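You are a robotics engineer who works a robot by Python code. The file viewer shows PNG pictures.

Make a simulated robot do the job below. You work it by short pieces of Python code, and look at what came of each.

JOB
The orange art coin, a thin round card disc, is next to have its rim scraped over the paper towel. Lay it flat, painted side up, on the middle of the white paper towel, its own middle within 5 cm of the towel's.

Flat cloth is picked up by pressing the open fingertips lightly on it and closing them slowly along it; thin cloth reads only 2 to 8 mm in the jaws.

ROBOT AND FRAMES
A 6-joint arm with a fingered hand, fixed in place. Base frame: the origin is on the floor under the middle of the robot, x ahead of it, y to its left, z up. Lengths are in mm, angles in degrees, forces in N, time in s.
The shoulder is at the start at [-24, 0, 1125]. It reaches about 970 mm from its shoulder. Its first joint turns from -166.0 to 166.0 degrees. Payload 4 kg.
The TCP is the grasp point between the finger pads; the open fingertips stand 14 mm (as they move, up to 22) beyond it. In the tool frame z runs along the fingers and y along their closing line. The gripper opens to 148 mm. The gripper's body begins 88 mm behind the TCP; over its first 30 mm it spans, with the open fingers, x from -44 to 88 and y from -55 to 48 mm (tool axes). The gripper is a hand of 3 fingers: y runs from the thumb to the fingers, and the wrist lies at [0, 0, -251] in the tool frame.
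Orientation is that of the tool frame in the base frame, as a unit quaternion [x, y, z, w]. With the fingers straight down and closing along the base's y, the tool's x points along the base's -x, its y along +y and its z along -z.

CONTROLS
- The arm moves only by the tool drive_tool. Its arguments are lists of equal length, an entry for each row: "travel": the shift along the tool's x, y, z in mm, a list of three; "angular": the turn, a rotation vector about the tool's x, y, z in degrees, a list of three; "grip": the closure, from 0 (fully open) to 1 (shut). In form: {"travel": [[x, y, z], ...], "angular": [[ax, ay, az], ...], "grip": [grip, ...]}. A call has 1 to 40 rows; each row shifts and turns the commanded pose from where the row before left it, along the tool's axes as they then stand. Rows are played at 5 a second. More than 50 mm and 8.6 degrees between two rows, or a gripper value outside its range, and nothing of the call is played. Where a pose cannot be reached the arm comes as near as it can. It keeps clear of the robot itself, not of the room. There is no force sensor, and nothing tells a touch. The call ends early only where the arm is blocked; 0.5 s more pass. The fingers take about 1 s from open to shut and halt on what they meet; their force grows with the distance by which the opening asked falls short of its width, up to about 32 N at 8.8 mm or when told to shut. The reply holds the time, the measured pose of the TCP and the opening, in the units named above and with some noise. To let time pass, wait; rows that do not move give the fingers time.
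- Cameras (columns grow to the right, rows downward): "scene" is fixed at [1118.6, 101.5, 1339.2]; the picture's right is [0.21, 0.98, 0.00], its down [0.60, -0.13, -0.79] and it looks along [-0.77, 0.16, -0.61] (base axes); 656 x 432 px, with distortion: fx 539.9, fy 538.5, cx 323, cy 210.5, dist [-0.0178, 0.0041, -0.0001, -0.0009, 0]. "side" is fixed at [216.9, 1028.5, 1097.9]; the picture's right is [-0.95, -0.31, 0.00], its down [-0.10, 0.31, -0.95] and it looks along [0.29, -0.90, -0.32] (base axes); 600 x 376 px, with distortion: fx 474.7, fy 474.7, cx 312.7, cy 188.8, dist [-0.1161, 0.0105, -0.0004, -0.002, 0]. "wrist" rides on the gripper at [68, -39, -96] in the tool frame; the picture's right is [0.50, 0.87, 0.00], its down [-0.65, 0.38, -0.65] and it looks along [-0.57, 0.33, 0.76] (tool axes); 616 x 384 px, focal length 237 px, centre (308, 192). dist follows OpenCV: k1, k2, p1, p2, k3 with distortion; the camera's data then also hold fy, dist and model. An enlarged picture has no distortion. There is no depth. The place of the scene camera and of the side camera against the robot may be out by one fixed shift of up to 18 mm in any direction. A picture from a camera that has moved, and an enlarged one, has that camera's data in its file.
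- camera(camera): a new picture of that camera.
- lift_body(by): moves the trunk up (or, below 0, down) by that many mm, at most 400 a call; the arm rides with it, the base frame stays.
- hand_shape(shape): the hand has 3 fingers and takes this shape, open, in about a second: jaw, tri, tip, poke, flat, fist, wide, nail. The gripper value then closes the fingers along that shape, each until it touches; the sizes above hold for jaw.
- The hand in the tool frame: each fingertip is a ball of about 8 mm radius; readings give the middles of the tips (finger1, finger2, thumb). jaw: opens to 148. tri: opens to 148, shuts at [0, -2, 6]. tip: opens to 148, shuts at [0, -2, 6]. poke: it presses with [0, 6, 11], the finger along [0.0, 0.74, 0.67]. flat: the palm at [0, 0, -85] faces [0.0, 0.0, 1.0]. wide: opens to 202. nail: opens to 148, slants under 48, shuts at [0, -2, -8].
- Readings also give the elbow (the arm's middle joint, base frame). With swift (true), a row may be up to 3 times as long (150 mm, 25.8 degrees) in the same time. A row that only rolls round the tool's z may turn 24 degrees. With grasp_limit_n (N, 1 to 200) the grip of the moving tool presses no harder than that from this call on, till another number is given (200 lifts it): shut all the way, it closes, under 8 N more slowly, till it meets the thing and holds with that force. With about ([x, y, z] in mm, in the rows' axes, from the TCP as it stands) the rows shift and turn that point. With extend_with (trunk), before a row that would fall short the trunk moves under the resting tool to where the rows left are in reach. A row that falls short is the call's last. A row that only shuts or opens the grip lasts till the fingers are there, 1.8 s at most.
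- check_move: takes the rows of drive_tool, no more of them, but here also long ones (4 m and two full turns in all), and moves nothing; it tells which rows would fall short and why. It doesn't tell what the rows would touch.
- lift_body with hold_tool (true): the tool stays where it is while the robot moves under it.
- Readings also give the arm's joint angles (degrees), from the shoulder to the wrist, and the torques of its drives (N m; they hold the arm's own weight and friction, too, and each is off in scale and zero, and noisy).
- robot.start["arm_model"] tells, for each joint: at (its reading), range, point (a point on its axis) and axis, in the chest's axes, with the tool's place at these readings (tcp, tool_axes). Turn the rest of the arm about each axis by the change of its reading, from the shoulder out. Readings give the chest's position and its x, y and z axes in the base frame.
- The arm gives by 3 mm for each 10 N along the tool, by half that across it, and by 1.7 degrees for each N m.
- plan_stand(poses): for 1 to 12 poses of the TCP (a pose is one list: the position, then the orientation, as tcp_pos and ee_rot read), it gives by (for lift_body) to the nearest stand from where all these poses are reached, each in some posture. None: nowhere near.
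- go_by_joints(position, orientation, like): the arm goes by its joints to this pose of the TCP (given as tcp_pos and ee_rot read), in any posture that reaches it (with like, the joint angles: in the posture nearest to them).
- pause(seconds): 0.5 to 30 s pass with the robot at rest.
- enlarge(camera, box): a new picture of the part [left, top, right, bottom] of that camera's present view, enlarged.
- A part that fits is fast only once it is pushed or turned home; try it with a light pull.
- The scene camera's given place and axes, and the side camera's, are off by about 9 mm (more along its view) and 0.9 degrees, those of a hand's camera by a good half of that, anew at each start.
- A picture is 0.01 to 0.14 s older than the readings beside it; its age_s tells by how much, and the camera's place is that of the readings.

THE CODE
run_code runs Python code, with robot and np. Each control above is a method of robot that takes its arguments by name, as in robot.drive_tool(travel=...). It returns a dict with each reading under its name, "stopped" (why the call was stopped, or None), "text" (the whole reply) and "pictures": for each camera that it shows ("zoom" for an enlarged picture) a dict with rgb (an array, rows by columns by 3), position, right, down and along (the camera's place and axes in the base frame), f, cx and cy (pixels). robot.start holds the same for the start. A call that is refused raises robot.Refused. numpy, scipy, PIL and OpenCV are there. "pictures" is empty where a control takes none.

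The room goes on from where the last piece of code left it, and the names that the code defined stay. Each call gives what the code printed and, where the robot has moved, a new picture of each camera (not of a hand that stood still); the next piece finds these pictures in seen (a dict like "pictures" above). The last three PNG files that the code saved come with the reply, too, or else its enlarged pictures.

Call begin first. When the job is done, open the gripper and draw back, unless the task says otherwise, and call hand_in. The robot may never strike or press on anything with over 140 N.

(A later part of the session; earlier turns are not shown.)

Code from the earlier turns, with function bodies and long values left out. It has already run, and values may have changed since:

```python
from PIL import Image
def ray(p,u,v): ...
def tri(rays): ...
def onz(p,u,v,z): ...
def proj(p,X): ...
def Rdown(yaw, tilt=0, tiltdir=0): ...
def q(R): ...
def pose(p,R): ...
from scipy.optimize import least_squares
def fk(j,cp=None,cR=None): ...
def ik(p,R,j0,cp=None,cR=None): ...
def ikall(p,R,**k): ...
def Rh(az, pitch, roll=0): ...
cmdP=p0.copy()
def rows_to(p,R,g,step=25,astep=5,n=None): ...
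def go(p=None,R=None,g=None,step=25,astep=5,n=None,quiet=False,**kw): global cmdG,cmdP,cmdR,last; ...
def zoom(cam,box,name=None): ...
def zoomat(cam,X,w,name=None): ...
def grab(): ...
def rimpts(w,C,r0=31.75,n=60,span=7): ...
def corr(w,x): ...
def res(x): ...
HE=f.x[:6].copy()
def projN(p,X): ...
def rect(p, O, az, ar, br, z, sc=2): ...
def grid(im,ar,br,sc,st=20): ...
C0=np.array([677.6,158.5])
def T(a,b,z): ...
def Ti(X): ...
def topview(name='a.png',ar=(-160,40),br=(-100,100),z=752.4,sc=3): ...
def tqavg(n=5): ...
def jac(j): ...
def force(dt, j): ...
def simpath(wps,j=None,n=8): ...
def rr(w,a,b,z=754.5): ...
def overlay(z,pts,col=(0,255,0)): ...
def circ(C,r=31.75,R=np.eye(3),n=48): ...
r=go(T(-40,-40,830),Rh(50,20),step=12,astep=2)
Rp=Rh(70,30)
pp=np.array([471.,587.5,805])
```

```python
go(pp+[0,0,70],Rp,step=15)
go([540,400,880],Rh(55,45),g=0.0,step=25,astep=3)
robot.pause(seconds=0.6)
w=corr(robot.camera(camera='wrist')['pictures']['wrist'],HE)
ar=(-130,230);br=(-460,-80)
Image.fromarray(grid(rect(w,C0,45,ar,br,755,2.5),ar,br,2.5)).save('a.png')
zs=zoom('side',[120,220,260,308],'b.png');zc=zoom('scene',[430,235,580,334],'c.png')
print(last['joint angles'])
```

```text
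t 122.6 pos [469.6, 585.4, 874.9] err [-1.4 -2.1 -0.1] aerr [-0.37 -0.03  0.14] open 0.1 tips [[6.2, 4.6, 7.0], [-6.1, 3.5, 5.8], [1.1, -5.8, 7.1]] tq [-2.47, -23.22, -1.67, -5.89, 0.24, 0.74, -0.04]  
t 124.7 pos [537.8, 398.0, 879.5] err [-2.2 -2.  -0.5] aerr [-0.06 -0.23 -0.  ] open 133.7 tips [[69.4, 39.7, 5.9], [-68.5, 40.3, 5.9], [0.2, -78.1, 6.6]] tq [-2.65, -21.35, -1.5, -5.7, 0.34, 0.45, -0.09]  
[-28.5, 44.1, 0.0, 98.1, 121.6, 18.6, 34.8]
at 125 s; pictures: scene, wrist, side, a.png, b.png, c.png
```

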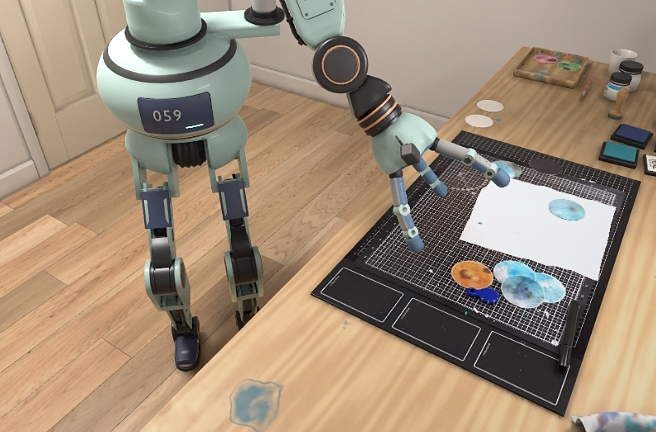

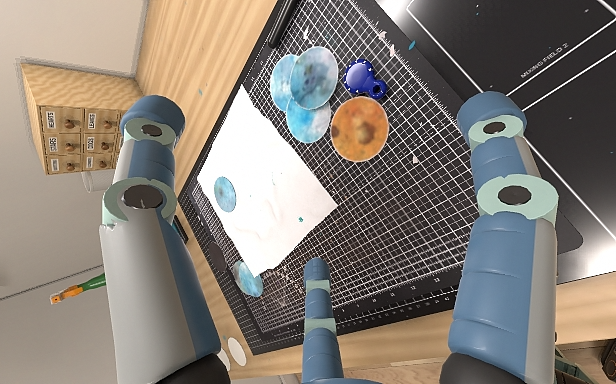

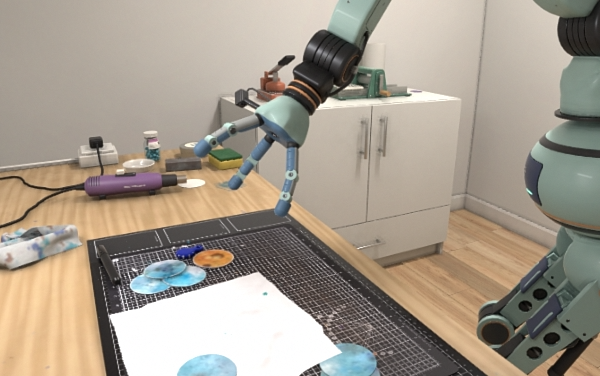

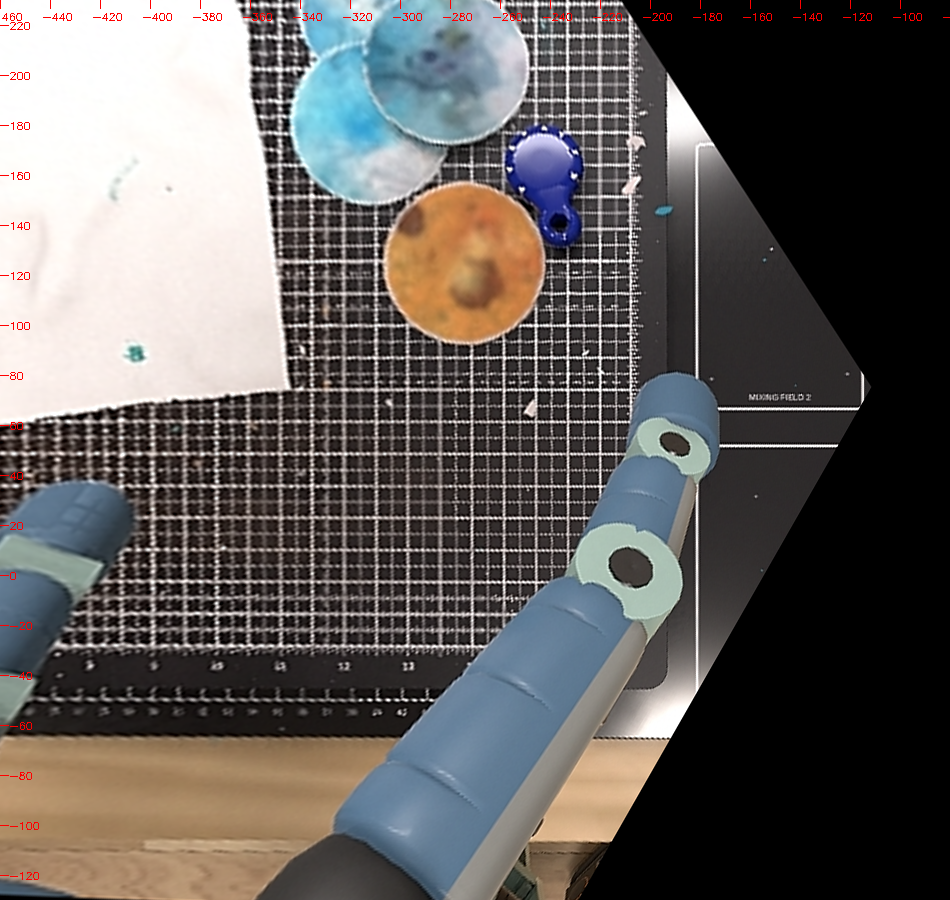

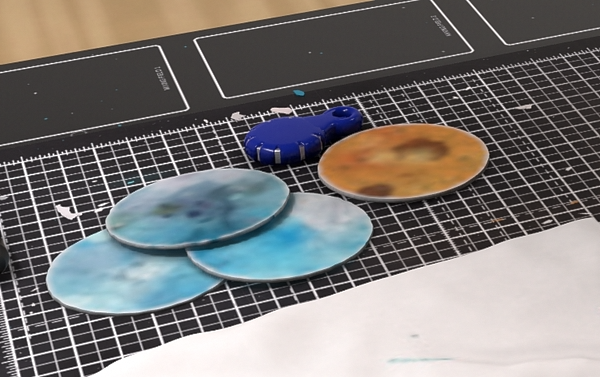

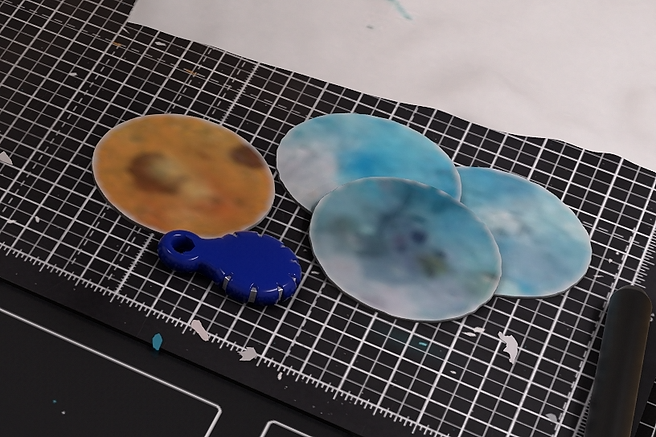

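```python
Cn=T(125,-274.5,755)
RPn=rimpts(w,Cn);X=np.array([Ti(onz(w,u,v,755.5)) for u,v in RPn])
g=least_squares(lambda y:np.hypot(X[:,0]-y[0],X[:,1]-y[1])-y[2],[125,-274,31.7],loss='soft_l1',f_scale=.3);print(g.x)
for az,pt in [(55,60),(65,60),(70,60),(75,60),(70,55),(80,60)]:
    print('az',az,pt)
    simpath([(T(160,-274,800),Rh(az,pt)),(T(160,-274,770),Rh(az,pt)),(T(100,-265,770),Rh(az,pt)),(T(-40,-150,770),Rh(az,pt))])
```

```text
[ 124.71 -274.26   32.63]
az 55 60
[596.99 465.38 800.  ] j [-33.  66.   0.  57.  18.  24. 142.] maxstep 18.7 err 0.0 J5 18.0 112.0 J6 12.0 24.0
[596.99 465.38 770.  ] j [-33.  69.   0.  55.  19.  23. 141.] maxstep 0.5 err 0.0 J5 18.0 19.0 J6 23.0 24.0
[560.93 416.59 770.  ] j [-31.  61.   0.  75.  39.  14. 119.] maxstep 3.7 err 0.0 J5 21.0 39.0 J6 14.0 21.0
[543.25 236.28 770.  ] j [-15.  51.   0.  97.  89.  17.  54.] maxstep 10.7 err 0.0 J5 48.0 89.0 J6 13.0 17.0
az 65 60
[596.99 465.38 800.  ] j [-31.  67.   0.  53.  25.  31. 126.] maxstep 15.8 err 0.0 J5 25.0 108.0 J6 15.0 31.0
[596.99 465.38 770.  ] j [-31.  71.   0.  50.  26.  30. 125.] maxstep 0.5 err 0.0 J5 26.0 26.0 J6 30.0 30.0
[560.93 416.59 770.  ] j [-29.  62.   0.  71.  43.  21. 105.] maxstep 3.2 err 0.0 J5 28.0 43.0 J6 21.0 28.0
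[543.25 236.28 770.  ] j [-13.  53.   0.  94.  73.  23.  60.] maxstep 7.0 err 0.0 J5 48.0 73.0 J6 20.0 23.0
az 70 60
[596.99 465.38 800.  ] j [-31.  69.   0.  50.  27.  34. 120.] maxstep 15.7 err 0.0 J5 27.0 107.0 J6 16.0 34.0
[596.99 465.38 770.  ] j [-30.  72.   0.  47.  28.  34. 119.] maxstep 0.5 err 0.0 J5 27.0 28.0 J6 34.0 34.0
[560.93 416.59 770.  ] j [-28.  63.   0.  69.  43.  24. 101.] maxstep 3.4 err 0.0 J5 30.0 43.0 J6 24.0 32.0
[543.25 236.28 770.  ] j [-12.  53.   0.  92.  67.  26.  61.] maxstep 6.0 err 0.0 J5 47.0 67.0 J6 23.0 26.0
az 75 60
[596.99 465.38 800.  ] j [-30.  70.   0.  46.  28.  39. 115.] maxstep 16.0 err 0.0 J5 28.0 106.0 J6 17.0 39.0
[596.99 465.38 770.  ] j [-30.  74.   0.  43.  29.  38. 114.] maxstep 0.5 err 0.0 J5 28.0 29.0 J6 38.0 39.0
[560.93 416.59 770.  ] j [-28.  64.   0.  67.  42.  28.  97.] maxstep 3.8 err 0.0 J5 30.0 42.0 J6 28.0 36.0
[543.25 236.28 770.  ] j [-12.  54.   0.  89.  61.  29.  62.] maxstep 5.3 err 0.0 J5 45.0 61.0 J6 27.0 29.0
az 70 55
[596.99 465.38 800.  ] j [-30.  67.   0.  56.  40.  30. 107.] maxstep 12.1 err 0.0 J5 40.0 109.0 J6 17.0 30.0
[596.99 465.38 770.  ] j [-29.  71.   0.  53.  42.  29. 105.] maxstep 0.5 err 0.0 J5 40.0 42.0 J6 29.0 30.0
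[560.93 416.59 770.  ] j [-27.  62.   0.  73.  61.  23.  82.] maxstep 3.0 err 0.0 J5 44.0 61.0 J6 23.0 28.0
[543.25 236.28 770.  ] j [-11.  54.   0.  93.  79.  29.  48.] maxstep 6.1 err 0.0 J5 65.0 79.0 J6 23.0 29.0
az 80 60
[596.99 465.38 800.  ] j [-29.  72.   0.  42.  29.  44. 110.] maxstep 17.3 err 0.0 J5 29.0 104.0 J6 17.0 44.0
[596.99 465.38 770.  ] j [-29.  76.   0.  38.  29.  43. 110.] maxstep 0.5 err 0.0 J5 29.0 29.0 J6 43.0 43.0
[560.93 416.59 770.  ] j [-27.  65.   0.  64.  40.  32.  94.] maxstep 4.4 err 0.0 J5 30.0 40.0 J6 32.0 41.0
[543.25 236.28 770.  ] j [-11.  55.   0.  87.  57.  32.  62.] maxstep 4.7 err 0.0 J5 43.0 57.0 J6 31.0 32.0
at 125 s; pictures: none, as the robot has not moved
```

```python
Rq=Rh(65,60)
go(T(70,-270,850),Rq,step=15,astep=2)
r=robot.hand_shape(shape='poke');cmdG=0.;print(r['fingertips'],r['opening'])
def probe(a,b,z0,z1,thr=1.8):
    go(T(a,b,z0),step=8,quiet=True)
    t0,_,r=tqavg(2)
    for z in np.arange(z0-1,z1-0.1,-1):
        r=go(T(a,b,z),quiet=True);F=force(np.array(r['joint torques'])-t0,r['joint angles'])
        print(z,Ti(r['tcp_pos']),F)
        if F[2]>thr: return z,t0
    return None,t0
go(T(60,-270,795),step=12)
w=corr(robot.camera(camera='wrist')['pictures']['wrist'],HE)
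zc_,t0=probe(60,-270,779,762)
print(last['fingertips'])
zs=zoom('side',[160,200,300,288],'b.png');zc=zoom('scene',[400,215,530,301],'c.png')
```

```text
t 127.6 pos [533.9, 397.6, 848.7] err [-2.28 -1.32 -1.3 ] aerr [ 0.03 -0.04  0.12] open 147.8 tips [[71.3, 40.9, 5.8], [-71.0, 40.7, 6.2], [-0.2, -81.9, 6.1]] tq [-2.8, -23.41, -1.99, -5.78, 0.37, -0.35, -0.04]  
[[14.4, 9.2, -29.7], [-15.9, 9.8, -31.2], [0.6, 1.7, 6.1]] 0.0
t 130.7 pos [526.1, 390.2, 793.1] err [-3.01 -1.65 -1.9 ] aerr [ 0.04 -0.01  0.01] open 0.0 tips [[16.5, 9.9, -32.4], [-17.5, 10.7, -32.2], [0.7, -0.2, 6.2]] tq [-1.88, -23.88, -1.75, -5.46, 0.34, -0.22, -0.09]  
778.0 [  57.06 -270.61  777.1 ] [ 0.2   0.18 -0.18]
777.0 [  57.06 -270.61  777.1 ] [-0.19  0.09  0.08]
776.0 [  57.13 -271.39  776.3 ] [-0.94 -0.24  0.92]
775.0 [  57.84 -270.68  773.4 ] [-0.77 -0.15  0.72]
774.0 [  56.92 -270.04  773.  ] [-0.41 -0.4   0.17]
773.0 [  58.34 -271.46  771.7 ] [-0.42 -0.3   0.07]
772.0 [  58.83 -269.83  771.5 ] [-0.06 -0.75  1.03]
771.0 [  57.06 -270.33  770.5 ] [1.06 0.81 1.55]
770.0 [  57.06 -270.47  770.4 ] [-0.74 -0.47  6.21]
[[16.5, 9.9, -32.4], [-17.5, 10.7, -32.2], [0.7, -0.2, 6.2]]
at 137 s; pictures: scene, wrist, side, b.png, c.png
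```

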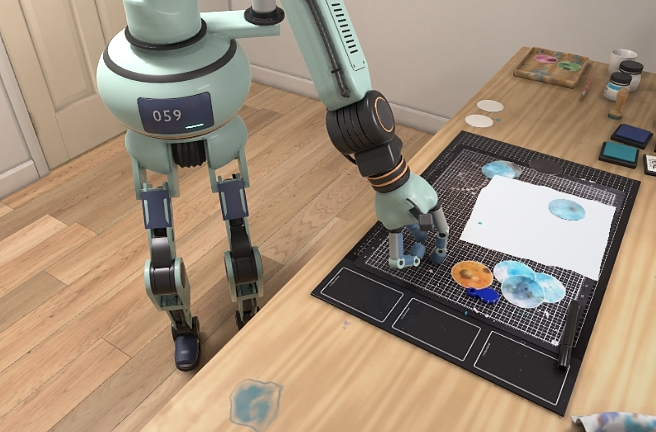

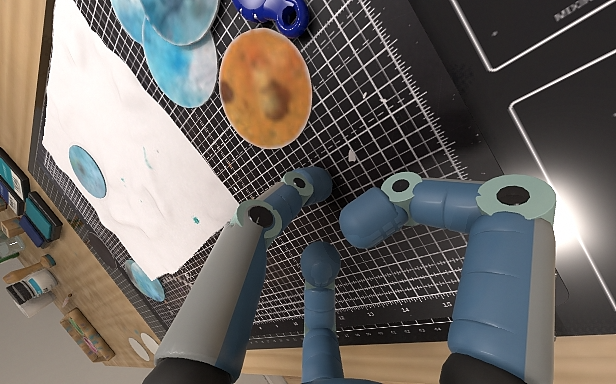

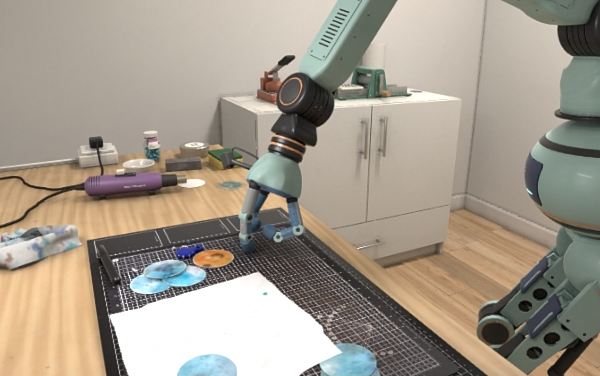

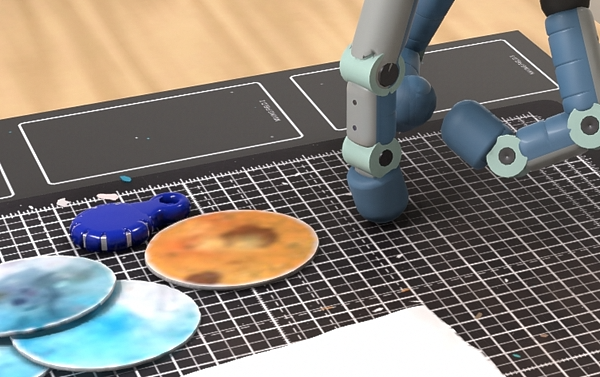

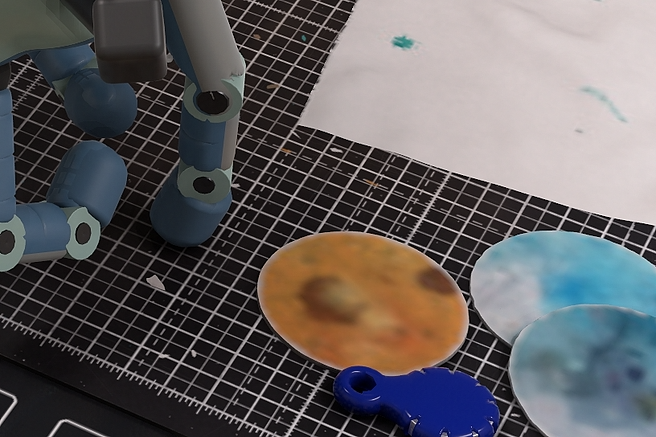

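```python
go(T(60,-270,790),step=8)
w=corr(robot.camera(camera='wrist')['pictures']['wrist'],HE)
ar=(40,220);br=(-350,-200)
Image.fromarray(grid(rect(w,C0,45,ar,br,758.3,4),ar,br,4)).save('a.png')
r=go(T(160,-273,790),step=12);print(Ti(r['tcp_pos']))
r=go(T(160,-273,779),step=4);print(Ti(r['tcp_pos']))
zs=zoom('side',[140,215,250,284],'b.png');zc=zoom('scene',[440,235,550,307],'c.png')
```

```text
t 137.8 pos [525.4, 388.8, 788.4] err [-3.71 -3.05 -1.6 ] aerr [ 0.04 -0.01  0.01] open 0.0 tips [[16.5, 9.9, -32.4], [-17.5, 10.7, -32.2], [0.7, -0.2, 6.2]] tq [-2.39, -23.21, -1.68, -5.9, 0.18, -0.05, 0.0]  
t 140.1 pos [594.5, 463.3, 787.4] err [-3.2  -1.38 -2.6 ] aerr [-0.05  0.12  0.03] open 0.0 tips [[16.5, 9.9, -32.4], [-17.5, 10.7, -32.2], [0.7, -0.2, 6.2]] tq [-2.89, -26.56, -1.55, -6.7, 0.33, -0.53, -0.02]  
[ 156.77 -274.29  787.4 ]
t 140.9 pos [596.4, 463.9, 777.3] err [-1.3  -0.78 -1.7 ] aerr [-0.07  0.02  0.  ] open 0.0 tips [[16.5, 9.9, -32.4], [-17.5, 10.7, -32.2], [0.7, -0.2, 6.2]] tq [-2.53, -26.4, -1.62, -6.44, 0.4, -0.53, -0.09]  
[ 158.53 -273.37  777.3 ]
at 141 s; pictures: scene, wrist, side, a.png, b.png, c.png
```

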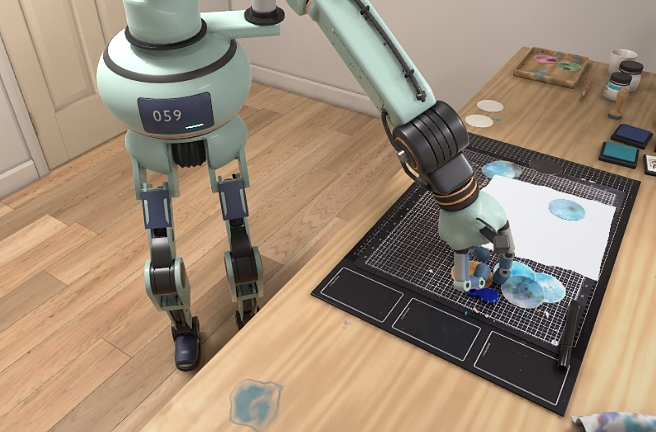

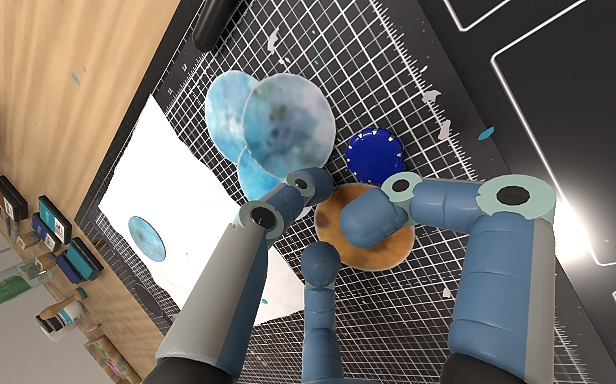

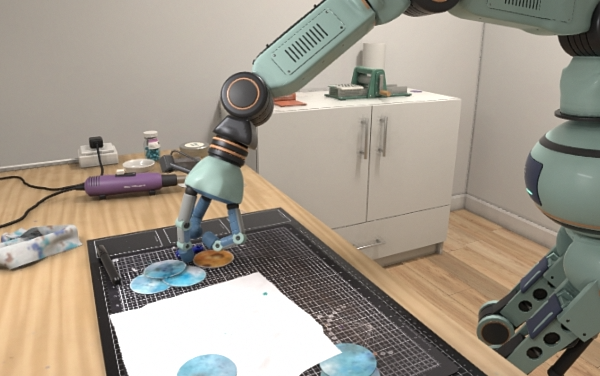

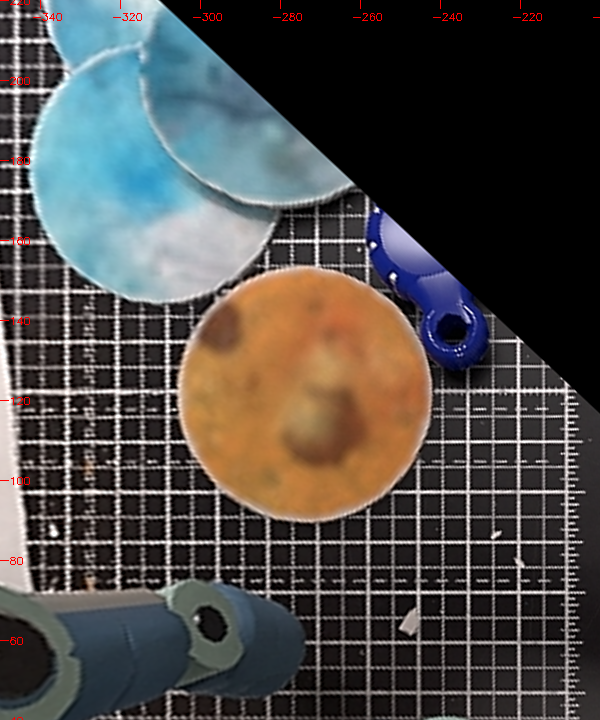

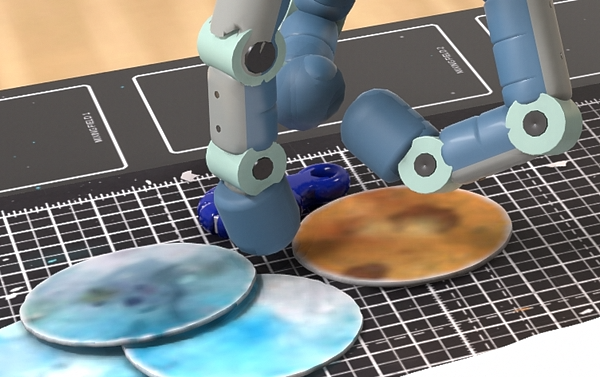

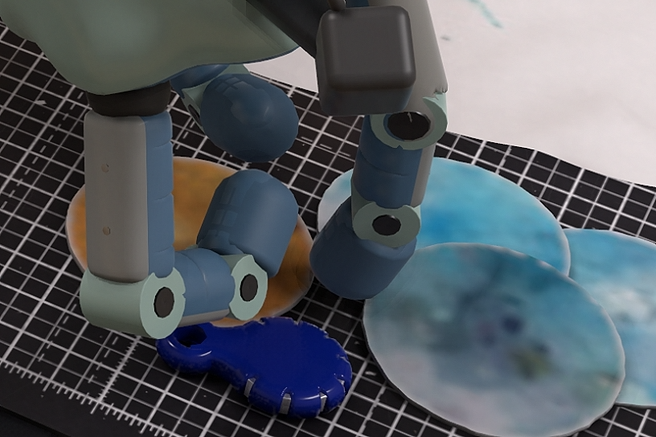

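```python
zc_,t0=probe(158,-272.6,776,769,thr=1.6)
zs=zoom('side',[140,215,250,284],'a.png')
if zc_ is not None:
    r=go(T(126,-273,zc_),step=2.5);print(Ti(r['tcp_pos']),force(np.array(r['joint torques'])-t0,r['joint angles']))
zs=zoom('side',[150,215,270,290],'b.png');zc=zoom('scene',[425,235,545,314],'c.png')
```

```text
775.0 [ 155.85 -272.66  773.7 ] [ 1.38 -0.18 -1.31]
774.0 [ 154.86 -272.09  771.6 ] [-0.7  -0.31  0.37]
773.0 [ 155.63 -273.3   771.3 ] [-0.69 -0.18  0.27]
772.0 [ 155.78 -273.3   771.1 ] [ 0.84 -0.17  0.43]
771.0 [ 155.35 -272.73  770.5 ] [ 0.06 -0.26  2.12]
t 148.0 pos [571.7, 439.9, 769.1] err [-1.96 -0.74 -1.9 ] aerr [-0.07  0.02  0.  ] open 0.0 tips [[16.5, 9.9, -32.4], [-17.5, 10.7, -32.2], [-0.1, 1.6, 4.8]] tq [-2.58, -23.4, -1.65, -5.27, 0.09, 0.06, -0.02]  
[ 124.1  -273.86  769.1 ] [0.82 0.29 3.26]
at 148 s; pictures: scene, wrist, side, a.png, b.png, c.png
```

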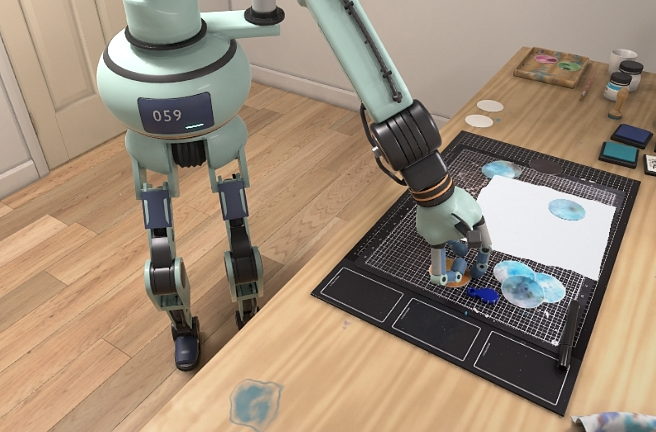

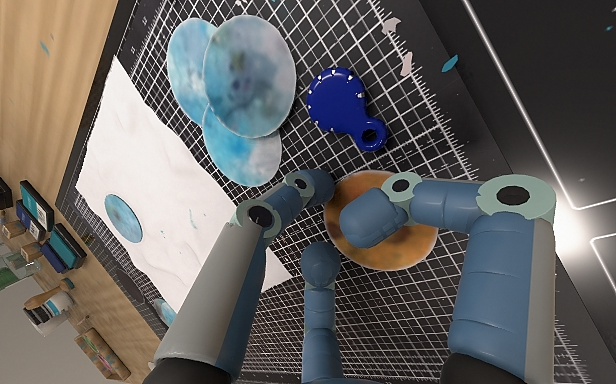

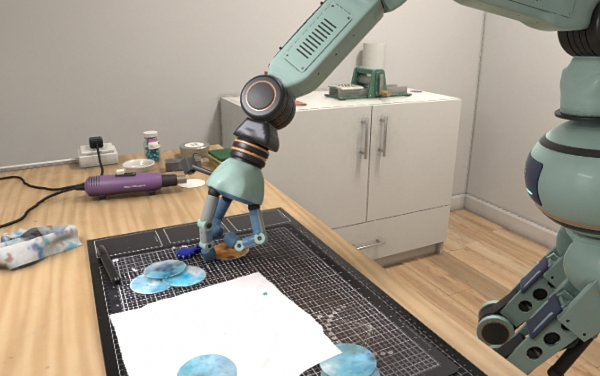

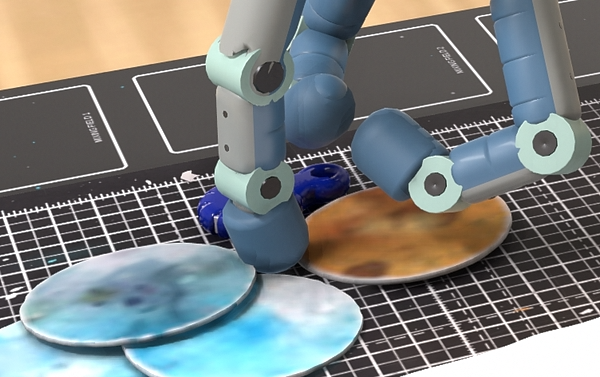

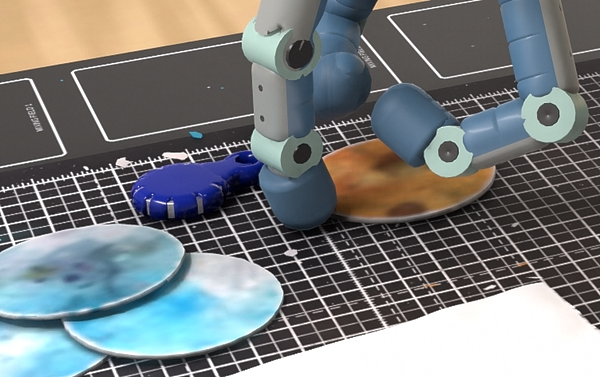

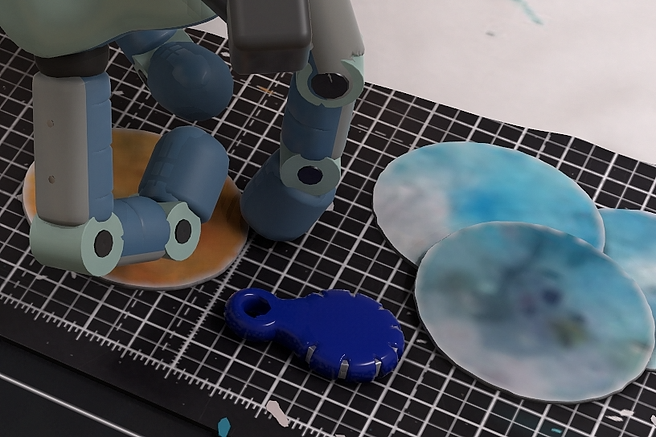

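```python
r=go(T(110,-265,771),step=2.5)
r=go(T(113,-266,773),step=2)
r=go(T(113,-266,825),step=10)
r=robot.hand_shape(shape='jaw');cmdG=0.
robot.pause(seconds=0.5)
w=corr(robot.camera(camera='wrist')['pictures']['wrist'],HE)
def fitcoin(w,a,b,z):
    for it in range(2):
        RPn=rimpts(w,T(a,b,z),span=6 if it==0 else 3);X=np.array([Ti(onz(w,u,v,z)) for u,v in RPn])
        g=least_squares(lambda y:np.hypot(X[:,0]-y[0],X[:,1]-y[1])-y[2],[a,b,31.7],loss='cauchy',f_scale=.3);a,b=g.x[:2]
    return g.x
ar=(-130,200);br=(-350,0)
Image.fromarray(grid(rect(w,C0,45,ar,br,758.3,2.5),ar,br,2.5)).save('a.png')
```

```text
t 150.1 pos [566.2, 422.6, 770.6] err [-1.8  -1.07 -0.4 ] aerr [ 0.03 -0.04  0.12] open 0.0 tips [[16.5, 9.9, -32.4], [-17.5, 10.7, -32.2], [0.0, 0.1, 5.7]] tq [-1.53, -21.9, -1.79, -4.7, -0.04, -0.08, -0.04]  
t 151.1 pos [566.4, 425.2, 770.3] err [-3.01 -1.29 -2.7 ] aerr [-0.21  0.05  0.02] open 0.0 tips [[16.5, 9.9, -32.4], [-17.5, 10.7, -32.2], [0.1, 2.1, 4.6]] tq [-2.15, -25.15, -1.69, -6.37, 0.28, -0.27, -0.05]  
t 152.7 pos [566.3, 425.9, 823.7] err [-3.11 -0.59 -1.3 ] aerr [-0.21  0.05  0.02] open 0.0 tips [[16.5, 9.9, -32.4], [-17.5, 10.7, -32.2], [-1.0, 1.3, 5.8]] tq [-2.64, -24.13, -1.75, -6.61, 0.24, -0.3, 0.01]
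at 154 s; pictures: scene, wrist, side, a.png
```

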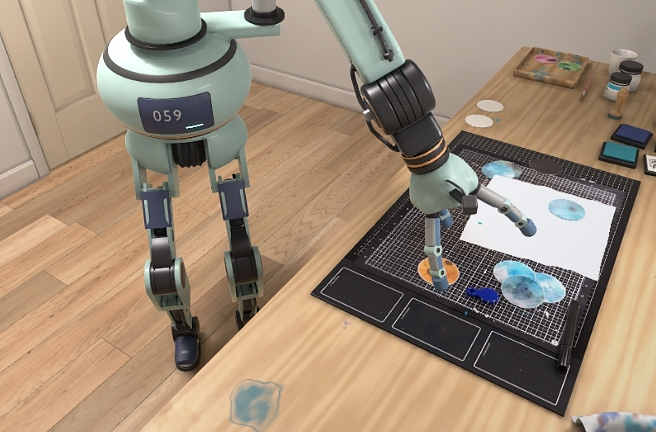

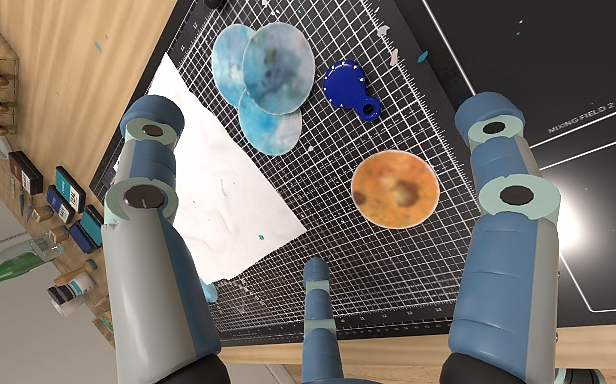

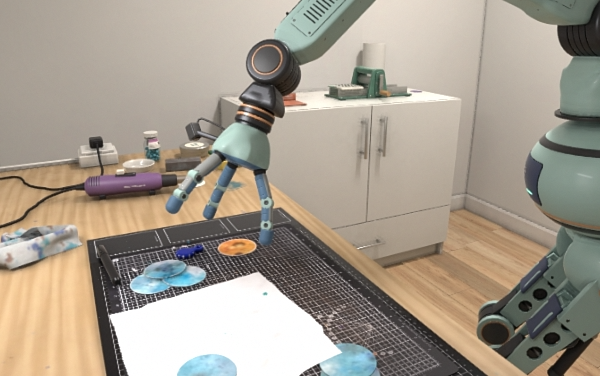

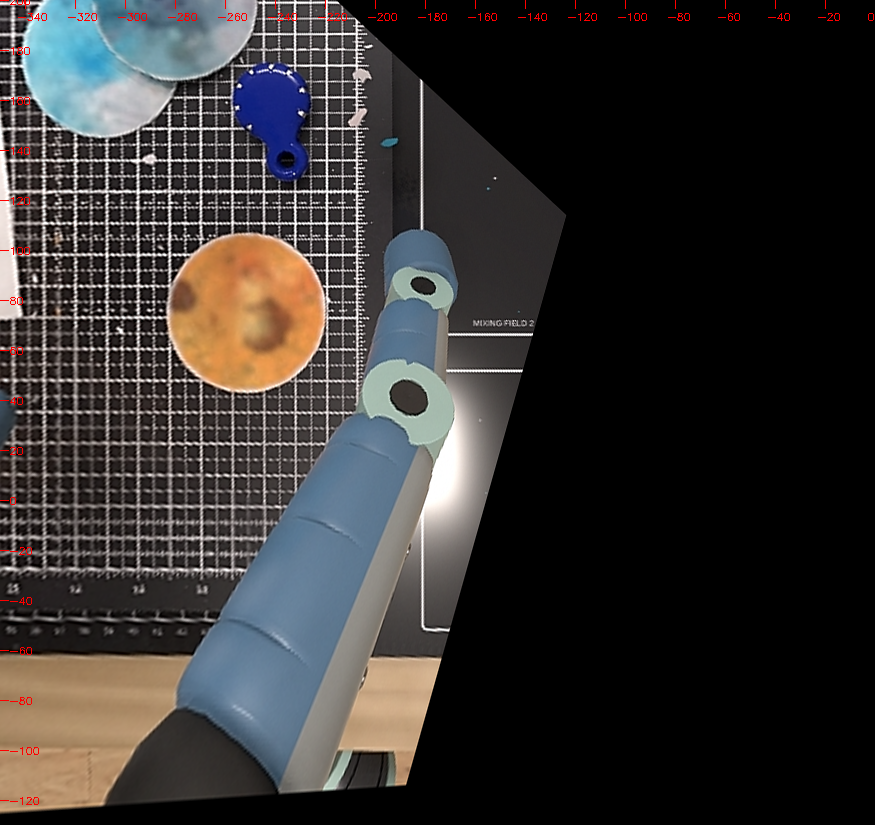

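```python
cc=fitcoin(w,75,-251.5,758.3);print(cc)
def u(az): return np.array([np.cos(np.radians(az)),np.sin(np.radians(az)),0])
for az,pt in [(80,58),(85,57),(90,56),(95,55)]:
    print(az,pt)
    simpath([(T(cc[0],cc[1],800)+50*u(az),Rh(az,pt)),(T(cc[0],cc[1],775)+34*u(az),Rh(az,pt)),(T(-40,-55,770)+34*u(az),Rh(az,pt))])
```

```text
[  75.14 -251.66   32.14]
80 58
[561.47 438.82 800.  ] j [-28.  63.   0.  63.  41.  33.  95.] maxstep 2.9 err 0.0 J5 35.0 41.0 J6 26.0 33.0
[558.69 423.06 775.  ] j [-27.  64.   0.  65.  45.  32.  90.] maxstep 0.7 err 0.0 J5 42.0 45.0 J6 32.0 33.0
[616.33 202.59 770.  ] j [-7. 63.  0. 68. 47. 42. 70.] maxstep 3.9 err 0.0 J5 47.0 49.0 J6 32.0 42.0
85 57
[557.14 439.39 800.  ] j [-28.  64.   0.  62.  43.  37.  90.] maxstep 3.9 err 0.0 J5 36.0 43.0 J6 26.0 37.0
[555.75 423.45 775.  ] j [-26.  65.   0.  63.  46.  36.  85.] maxstep 0.6 err 0.0 J5 43.0 46.0 J6 36.0 37.0
[613.39 202.98 770.  ] j [-6. 64.  0. 65. 46. 46. 67.] maxstep 3.5 err 0.0 J5 46.0 48.0 J6 36.0 46.0
90 56
[552.78 439.58 800.  ] j [-27.  65.   0.  60.  43.  41.  85.] maxstep 4.9 err 0.0 J5 37.0 43.0 J6 26.0 41.0
[552.78 423.58 775.  ] j [-26.  67.   0.  61.  46.  40.  81.] maxstep 0.5 err 0.0 J5 44.0 46.0 J6 40.0 41.0
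[610.42 203.11 770.  ] j [-6. 66.  0. 62. 45. 51. 64.] maxstep 3.2 err 0.0 J5 45.0 47.0 J6 40.0 51.0
95 55
[548.43 439.39 800.  ] j [-26.  66.   0.  57.  43.  45.  81.] maxstep 5.8 err 0.0 J5 37.0 44.0 J6 27.0 45.0
[549.82 423.45 775.  ] j [-25.  68.   0.  58.  45.  44.  77.] maxstep 0.4 err 0.0 J5 44.0 45.0 J6 44.0 45.0
[607.46 202.98 770.  ] j [-5. 67.  0. 59. 43. 55. 62.] maxstep 2.9 err 0.0 J5 43.0 46.0 J6 45.0 55.0
at 154 s; pictures: none, as the robot has not moved
```

```python
Rw=Rh(95,57)
go(g=0.77,grasp_limit_n=200)
st=T(cc[0],cc[1],0)+49*u(95)+np.array([1.8,1.0,0])
go(st+[0,0,810],Rw,step=10,astep=3)
a_,b_,_=Ti(st)
zc_,t0=probe(a_,b_,785,774,thr=2.0)
print(last['fingertips'])
zs=zoom('side',[170,215,290,290],'a.png')
if zc_ is not None:
    r=go(st+[0,0,zc_]-75*u(97),step=3);print(Ti(r['tcp_pos']),force(np.array(r['joint torques'])-t0,r['joint angles']))
zs=zoom('side',[190,200,310,275],'b.png');zc=zoom('scene',[360,225,480,304],'c.png')
```

```text
t 156.6 pos [566.9, 426.0, 824.2] err [-2.51 -0.49 -0.8 ] aerr [-0.21  0.05  0.02] open 33.9 tips [[19.4, 10.8, 4.8], [-20.9, 10.9, 5.4], [-0.8, -24.3, 5.8]] tq [-2.47, -24.69, -1.73, -6.24, 0.33, -0.33, -0.02]  
t 159.1 pos [548.4, 437.3, 807.7] err [-1.91 -2.09 -2.3 ] aerr [-0.33 -0.13  0.22] open 34.1 tips [[19.9, 11.9, 5.1], [-21.9, 11.6, 5.1], [-0.2, -24.7, 6.7]] tq [-2.5, -25.41, -1.47, -6.66, 0.52, -0.04, -0.01]  
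784.0 [ 105.5  -289.49  781.4 ] [-0.45 -0.03  0.01]
783.0 [ 105.5  -289.49  781.5 ] [ 0.66  0.28 -0.74]
782.0 [ 104.02 -289.14  781.3 ] [-0.02  0.08 -0.16]
781.0 [ 104.72 -289.42  780.2 ] [ 0.11 -0.13 -0.31]
780.0 [ 105.5  -288.92  777.7 ] [-0.01 -0.22  0.  ]
779.0 [ 105.5  -288.92  777.8 ] [ 0.92 -0.12 -0.78]
778.0 [ 105.43 -287.72  778.4 ] [ 1.37 -0.12 -0.95]
777.0 [ 105.64 -287.93  777.2 ] [ 0.25 -0.29  1.1 ]
776.0 [ 105.5  -287.79  777.4 ] [-0.64 -0.49  4.28]
[[20.8, 12.0, 5.4], [-20.6, 13.0, 6.3], [-0.2, -24.7, 6.7]]
t 171.1 pos [558.3, 364.4, 778.1] err [-1.15 -0.55  2.1 ] aerr [-0.33 -0.27  0.3 ] open 34.7 tips [[20.8, 12.0, 5.4], [-21.8, 11.7, 5.7], [-0.2, -24.7, 6.7]] tq [0.26, -20.43, -1.66, -4.27, -0.53, -0.5, -0.04]  
[  61.24 -229.95  778.1 ] [ 1.58 -2.84  7.7 ]
at 172 s; pictures: scene, wrist, side, a.png, b.png, c.png
```

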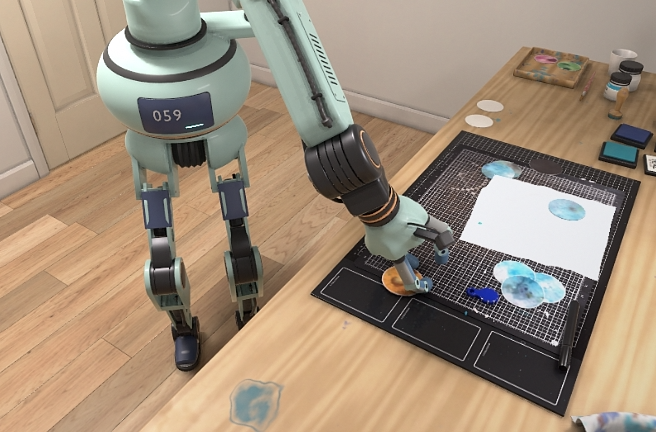

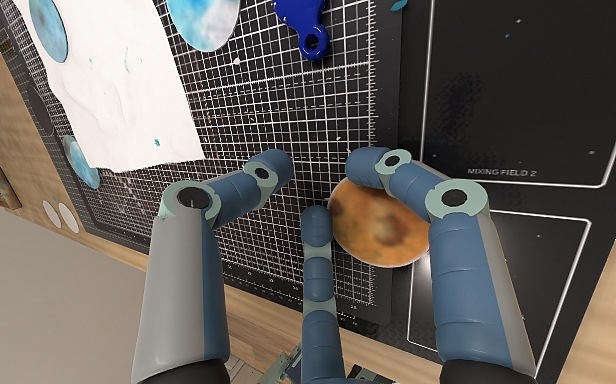

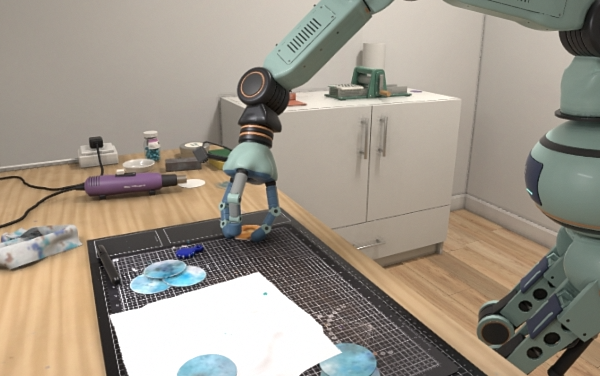

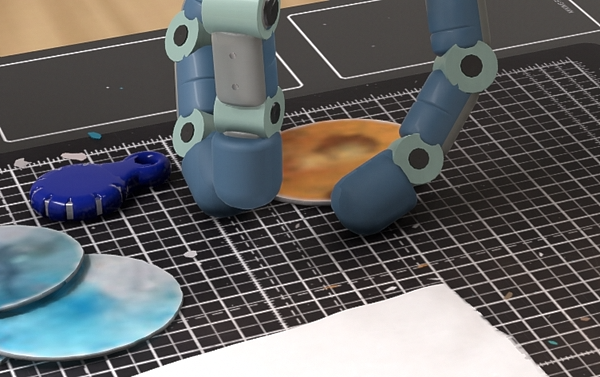

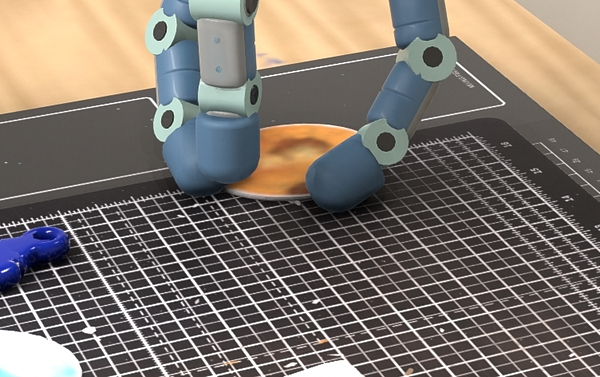

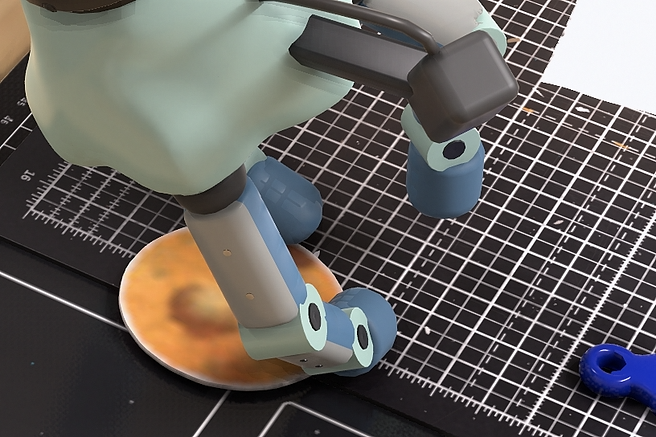

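```python
p=cmdP.copy();p[2]=776.8
r=go(p-55*u(100),step=3);print(Ti(r['tcp_pos']),force(np.array(r['joint torques'])-t0,r['joint angles']))
zs=zoom('side',[200,195,300,258],'b.png');zc=zoom('scene',[330,240,450,319],'c.png')
z=zoom('wrist',[280,130,480,290],'a.png')
```

```text
t 175.8 pos [568.1, 310.0, 777.5] err [-0.9  -0.79  0.7 ] aerr [-0.22 -0.06  0.  ] open 34.7 tips [[21.1, 13.6, 5.7], [-21.0, 15.8, 6.4], [-0.2, -24.7, 6.7]] tq [-1.27, -21.94, -1.5, -5.04, 0.03, -0.13, -0.11]  
[  29.7  -184.55  777.5 ] [ 0.89 -0.97  5.41]
at 177 s; pictures: scene, wrist, side, b.png, c.png, a.png
```

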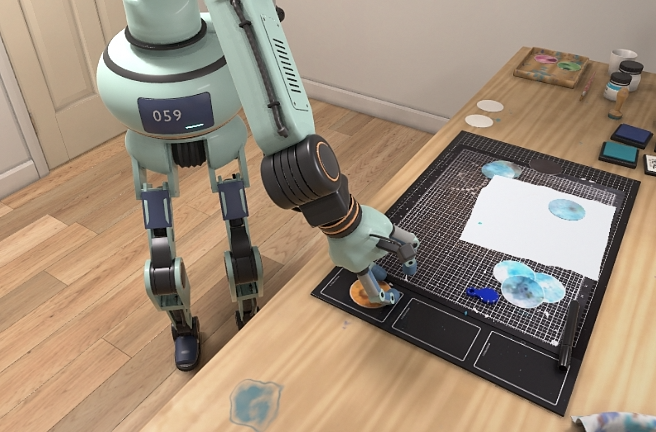

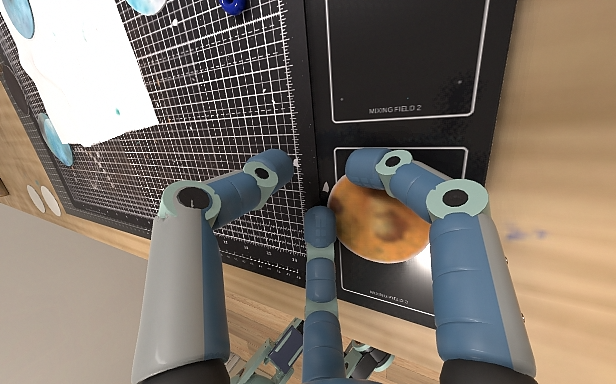

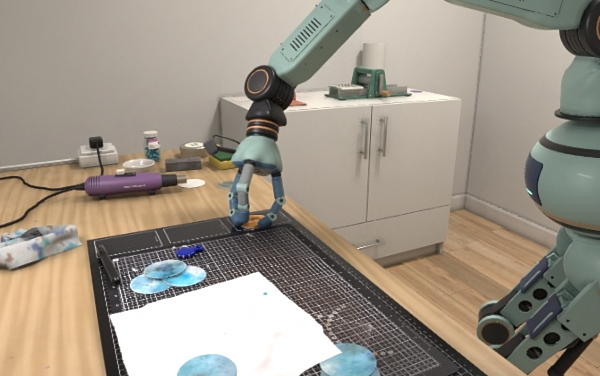

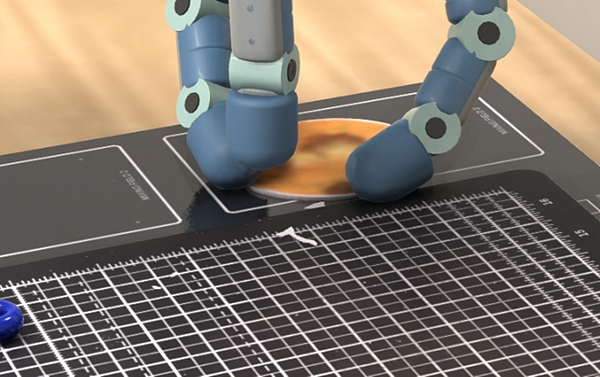

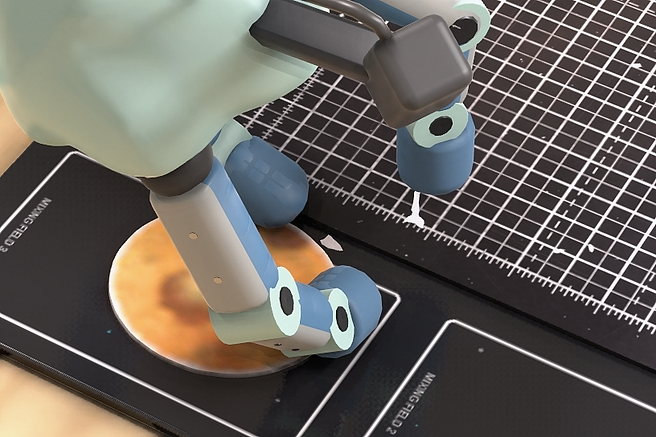

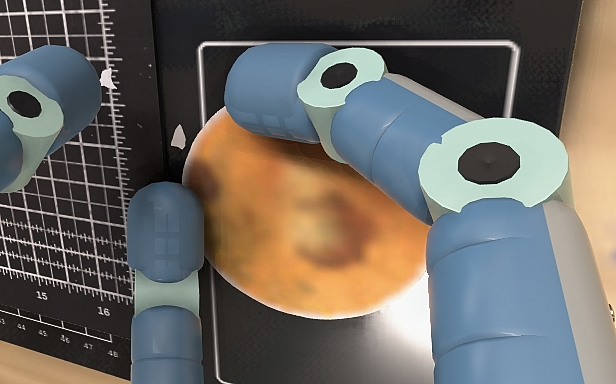

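```python
p=cmdP.copy();p[2]=776.3
r=go(p-45*u(103),step=3);print(Ti(r['tcp_pos']),force(np.array(r['joint torques'])-t0,r['joint angles']))
z=zoom('wrist',[280,130,480,290],'a.png')
p=cmdP.copy()
r=go(p-32*u(108),step=2);print(Ti(r['tcp_pos']),force(np.array(r['joint torques'])-t0,r['joint angles']))
zs=zoom('side',[210,180,310,243],'b.png');zc=zoom('scene',[265,255,385,334],'c.png')
```

```text
t 182.4 pos [577.5, 265.4, 775.3] err [-1.63 -1.54 -1.  ] aerr [-0.44 -0.21  0.08] open 34.1 tips [[21.6, 11.8, 5.6], [-20.8, 12.1, 5.2], [-0.2, -24.7, 6.7]] tq [-0.64, -22.74, -1.69, -5.07, 0.02, -0.11, -0.06]  
[   4.81 -146.37  775.3 ] [ 2.35 -1.45  3.85]
t 186.1 pos [587.5, 233.7, 775.9] err [-1.52 -2.81 -0.4 ] aerr [-0.44 -0.1   0.12] open 33.5 tips [[21.6, 12.9, 6.2], [-20.7, 12.9, 5.9], [-0.2, -24.7, 6.7]] tq [-1.28, -24.15, -1.66, -5.86, 0.41, 0.09, -0.06]  
[ -10.54 -116.88  775.9 ] [ 1.54 -0.83  1.81]
at 186 s; pictures: scene, wrist, side, a.png, b.png, c.png
```

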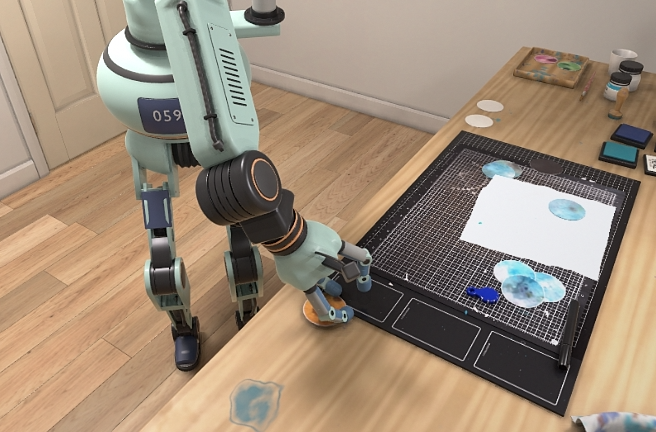

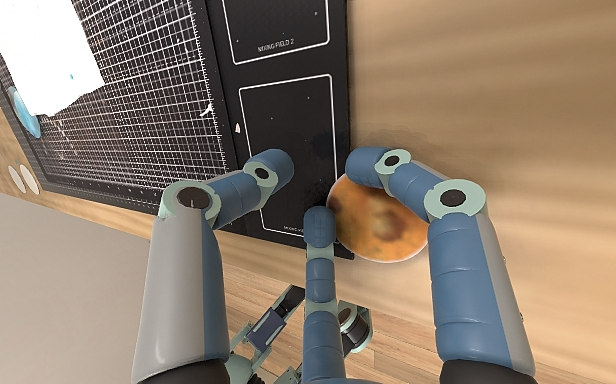

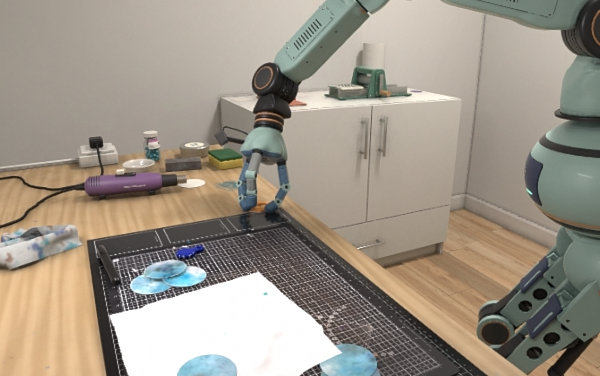

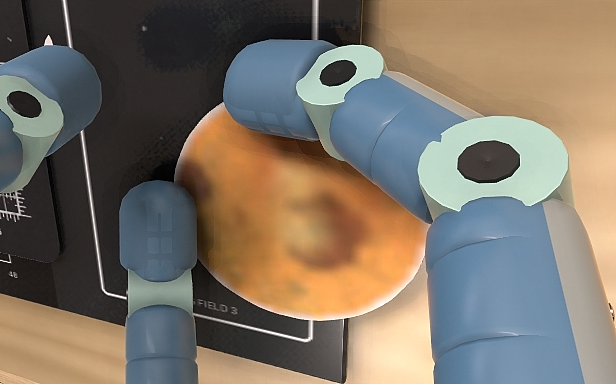

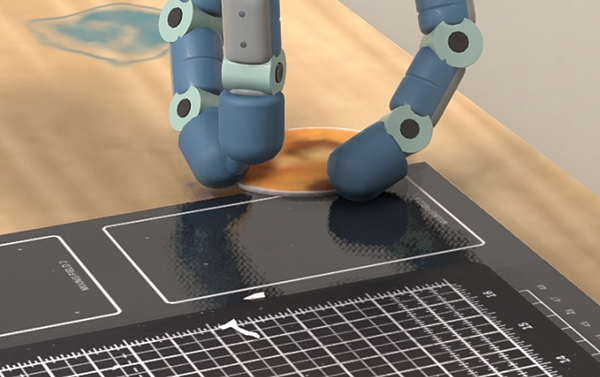

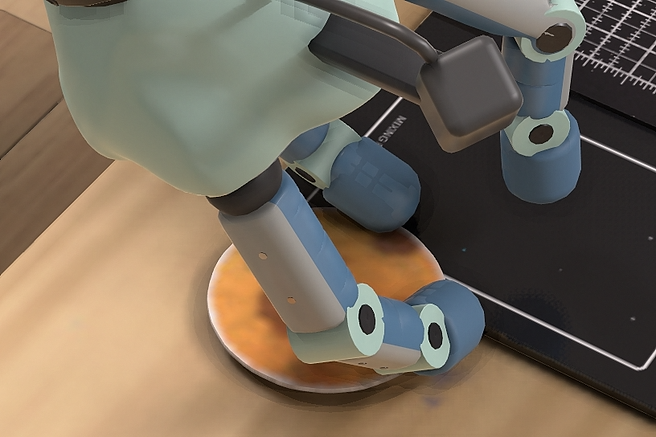

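```python
p=cmdP.copy()
r=go(p-26*u(115),step=2);print(Ti(r['tcp_pos']),force(np.array(r['joint torques'])-t0,r['joint angles']))
zc=zoom('scene',[250,260,370,339],'c.png')
p=cmdP.copy()
go(p+4*u(110)+[0,0,3],step=2)
go(T(0,-75,820),Rh(60,60),g=0.3,step=8,astep=3)
robot.pause(seconds=0.5)
w=corr(robot.camera(camera='wrist')['pictures']['wrist'],HE)
ar=(-140,60);br=(-160,40)
Image.fromarray(grid(rect(w,C0,45,ar,br,752.4,3.5),ar,br,3.5)).save('a.png')
zs=zoom('side',[210,175,310,238],'b.png')
```

```text
t 189.3 pos [598.3, 212.8, 776.3] err [-1.7  -0.14  0.  ] aerr [-0.44 -0.1   0.12] open 34.6 tips [[21.6, 11.9, 5.0], [-20.8, 12.4, 6.1], [-0.2, -24.7, 6.7]] tq [-1.25, -24.9, -1.57, -6.42, 0.52, 0.15, -0.03]  
[-17.68 -94.47 776.3 ] [ 1.21 -1.05  0.81]
t 190.1 pos [598.3, 215.3, 780.1] err [-0.34 -1.4   0.8 ] aerr [-0.44 -0.21  0.08] open 34.6 tips [[21.6, 11.9, 5.0], [-20.8, 12.4, 6.1], [-0.2, -24.7, 6.7]] tq [-1.36, -24.66, -1.83, -5.78, 0.5, 0.12, -0.02]  
t 192.9 pos [622.2, 210.8, 818.8] err [-2.37 -0.73 -1.2 ] aerr [0.03 0.11 0.03] open 99.3 tips [[52.2, 29.7, 5.7], [-50.9, 29.1, 7.0], [-0.5, -58.9, 6.4]] tq [-1.61, -23.73, -1.73, -5.84, 0.34, -0.23, -0.04]
at 193 s; pictures: scene, wrist, side, c.png, a.png, b.png
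```

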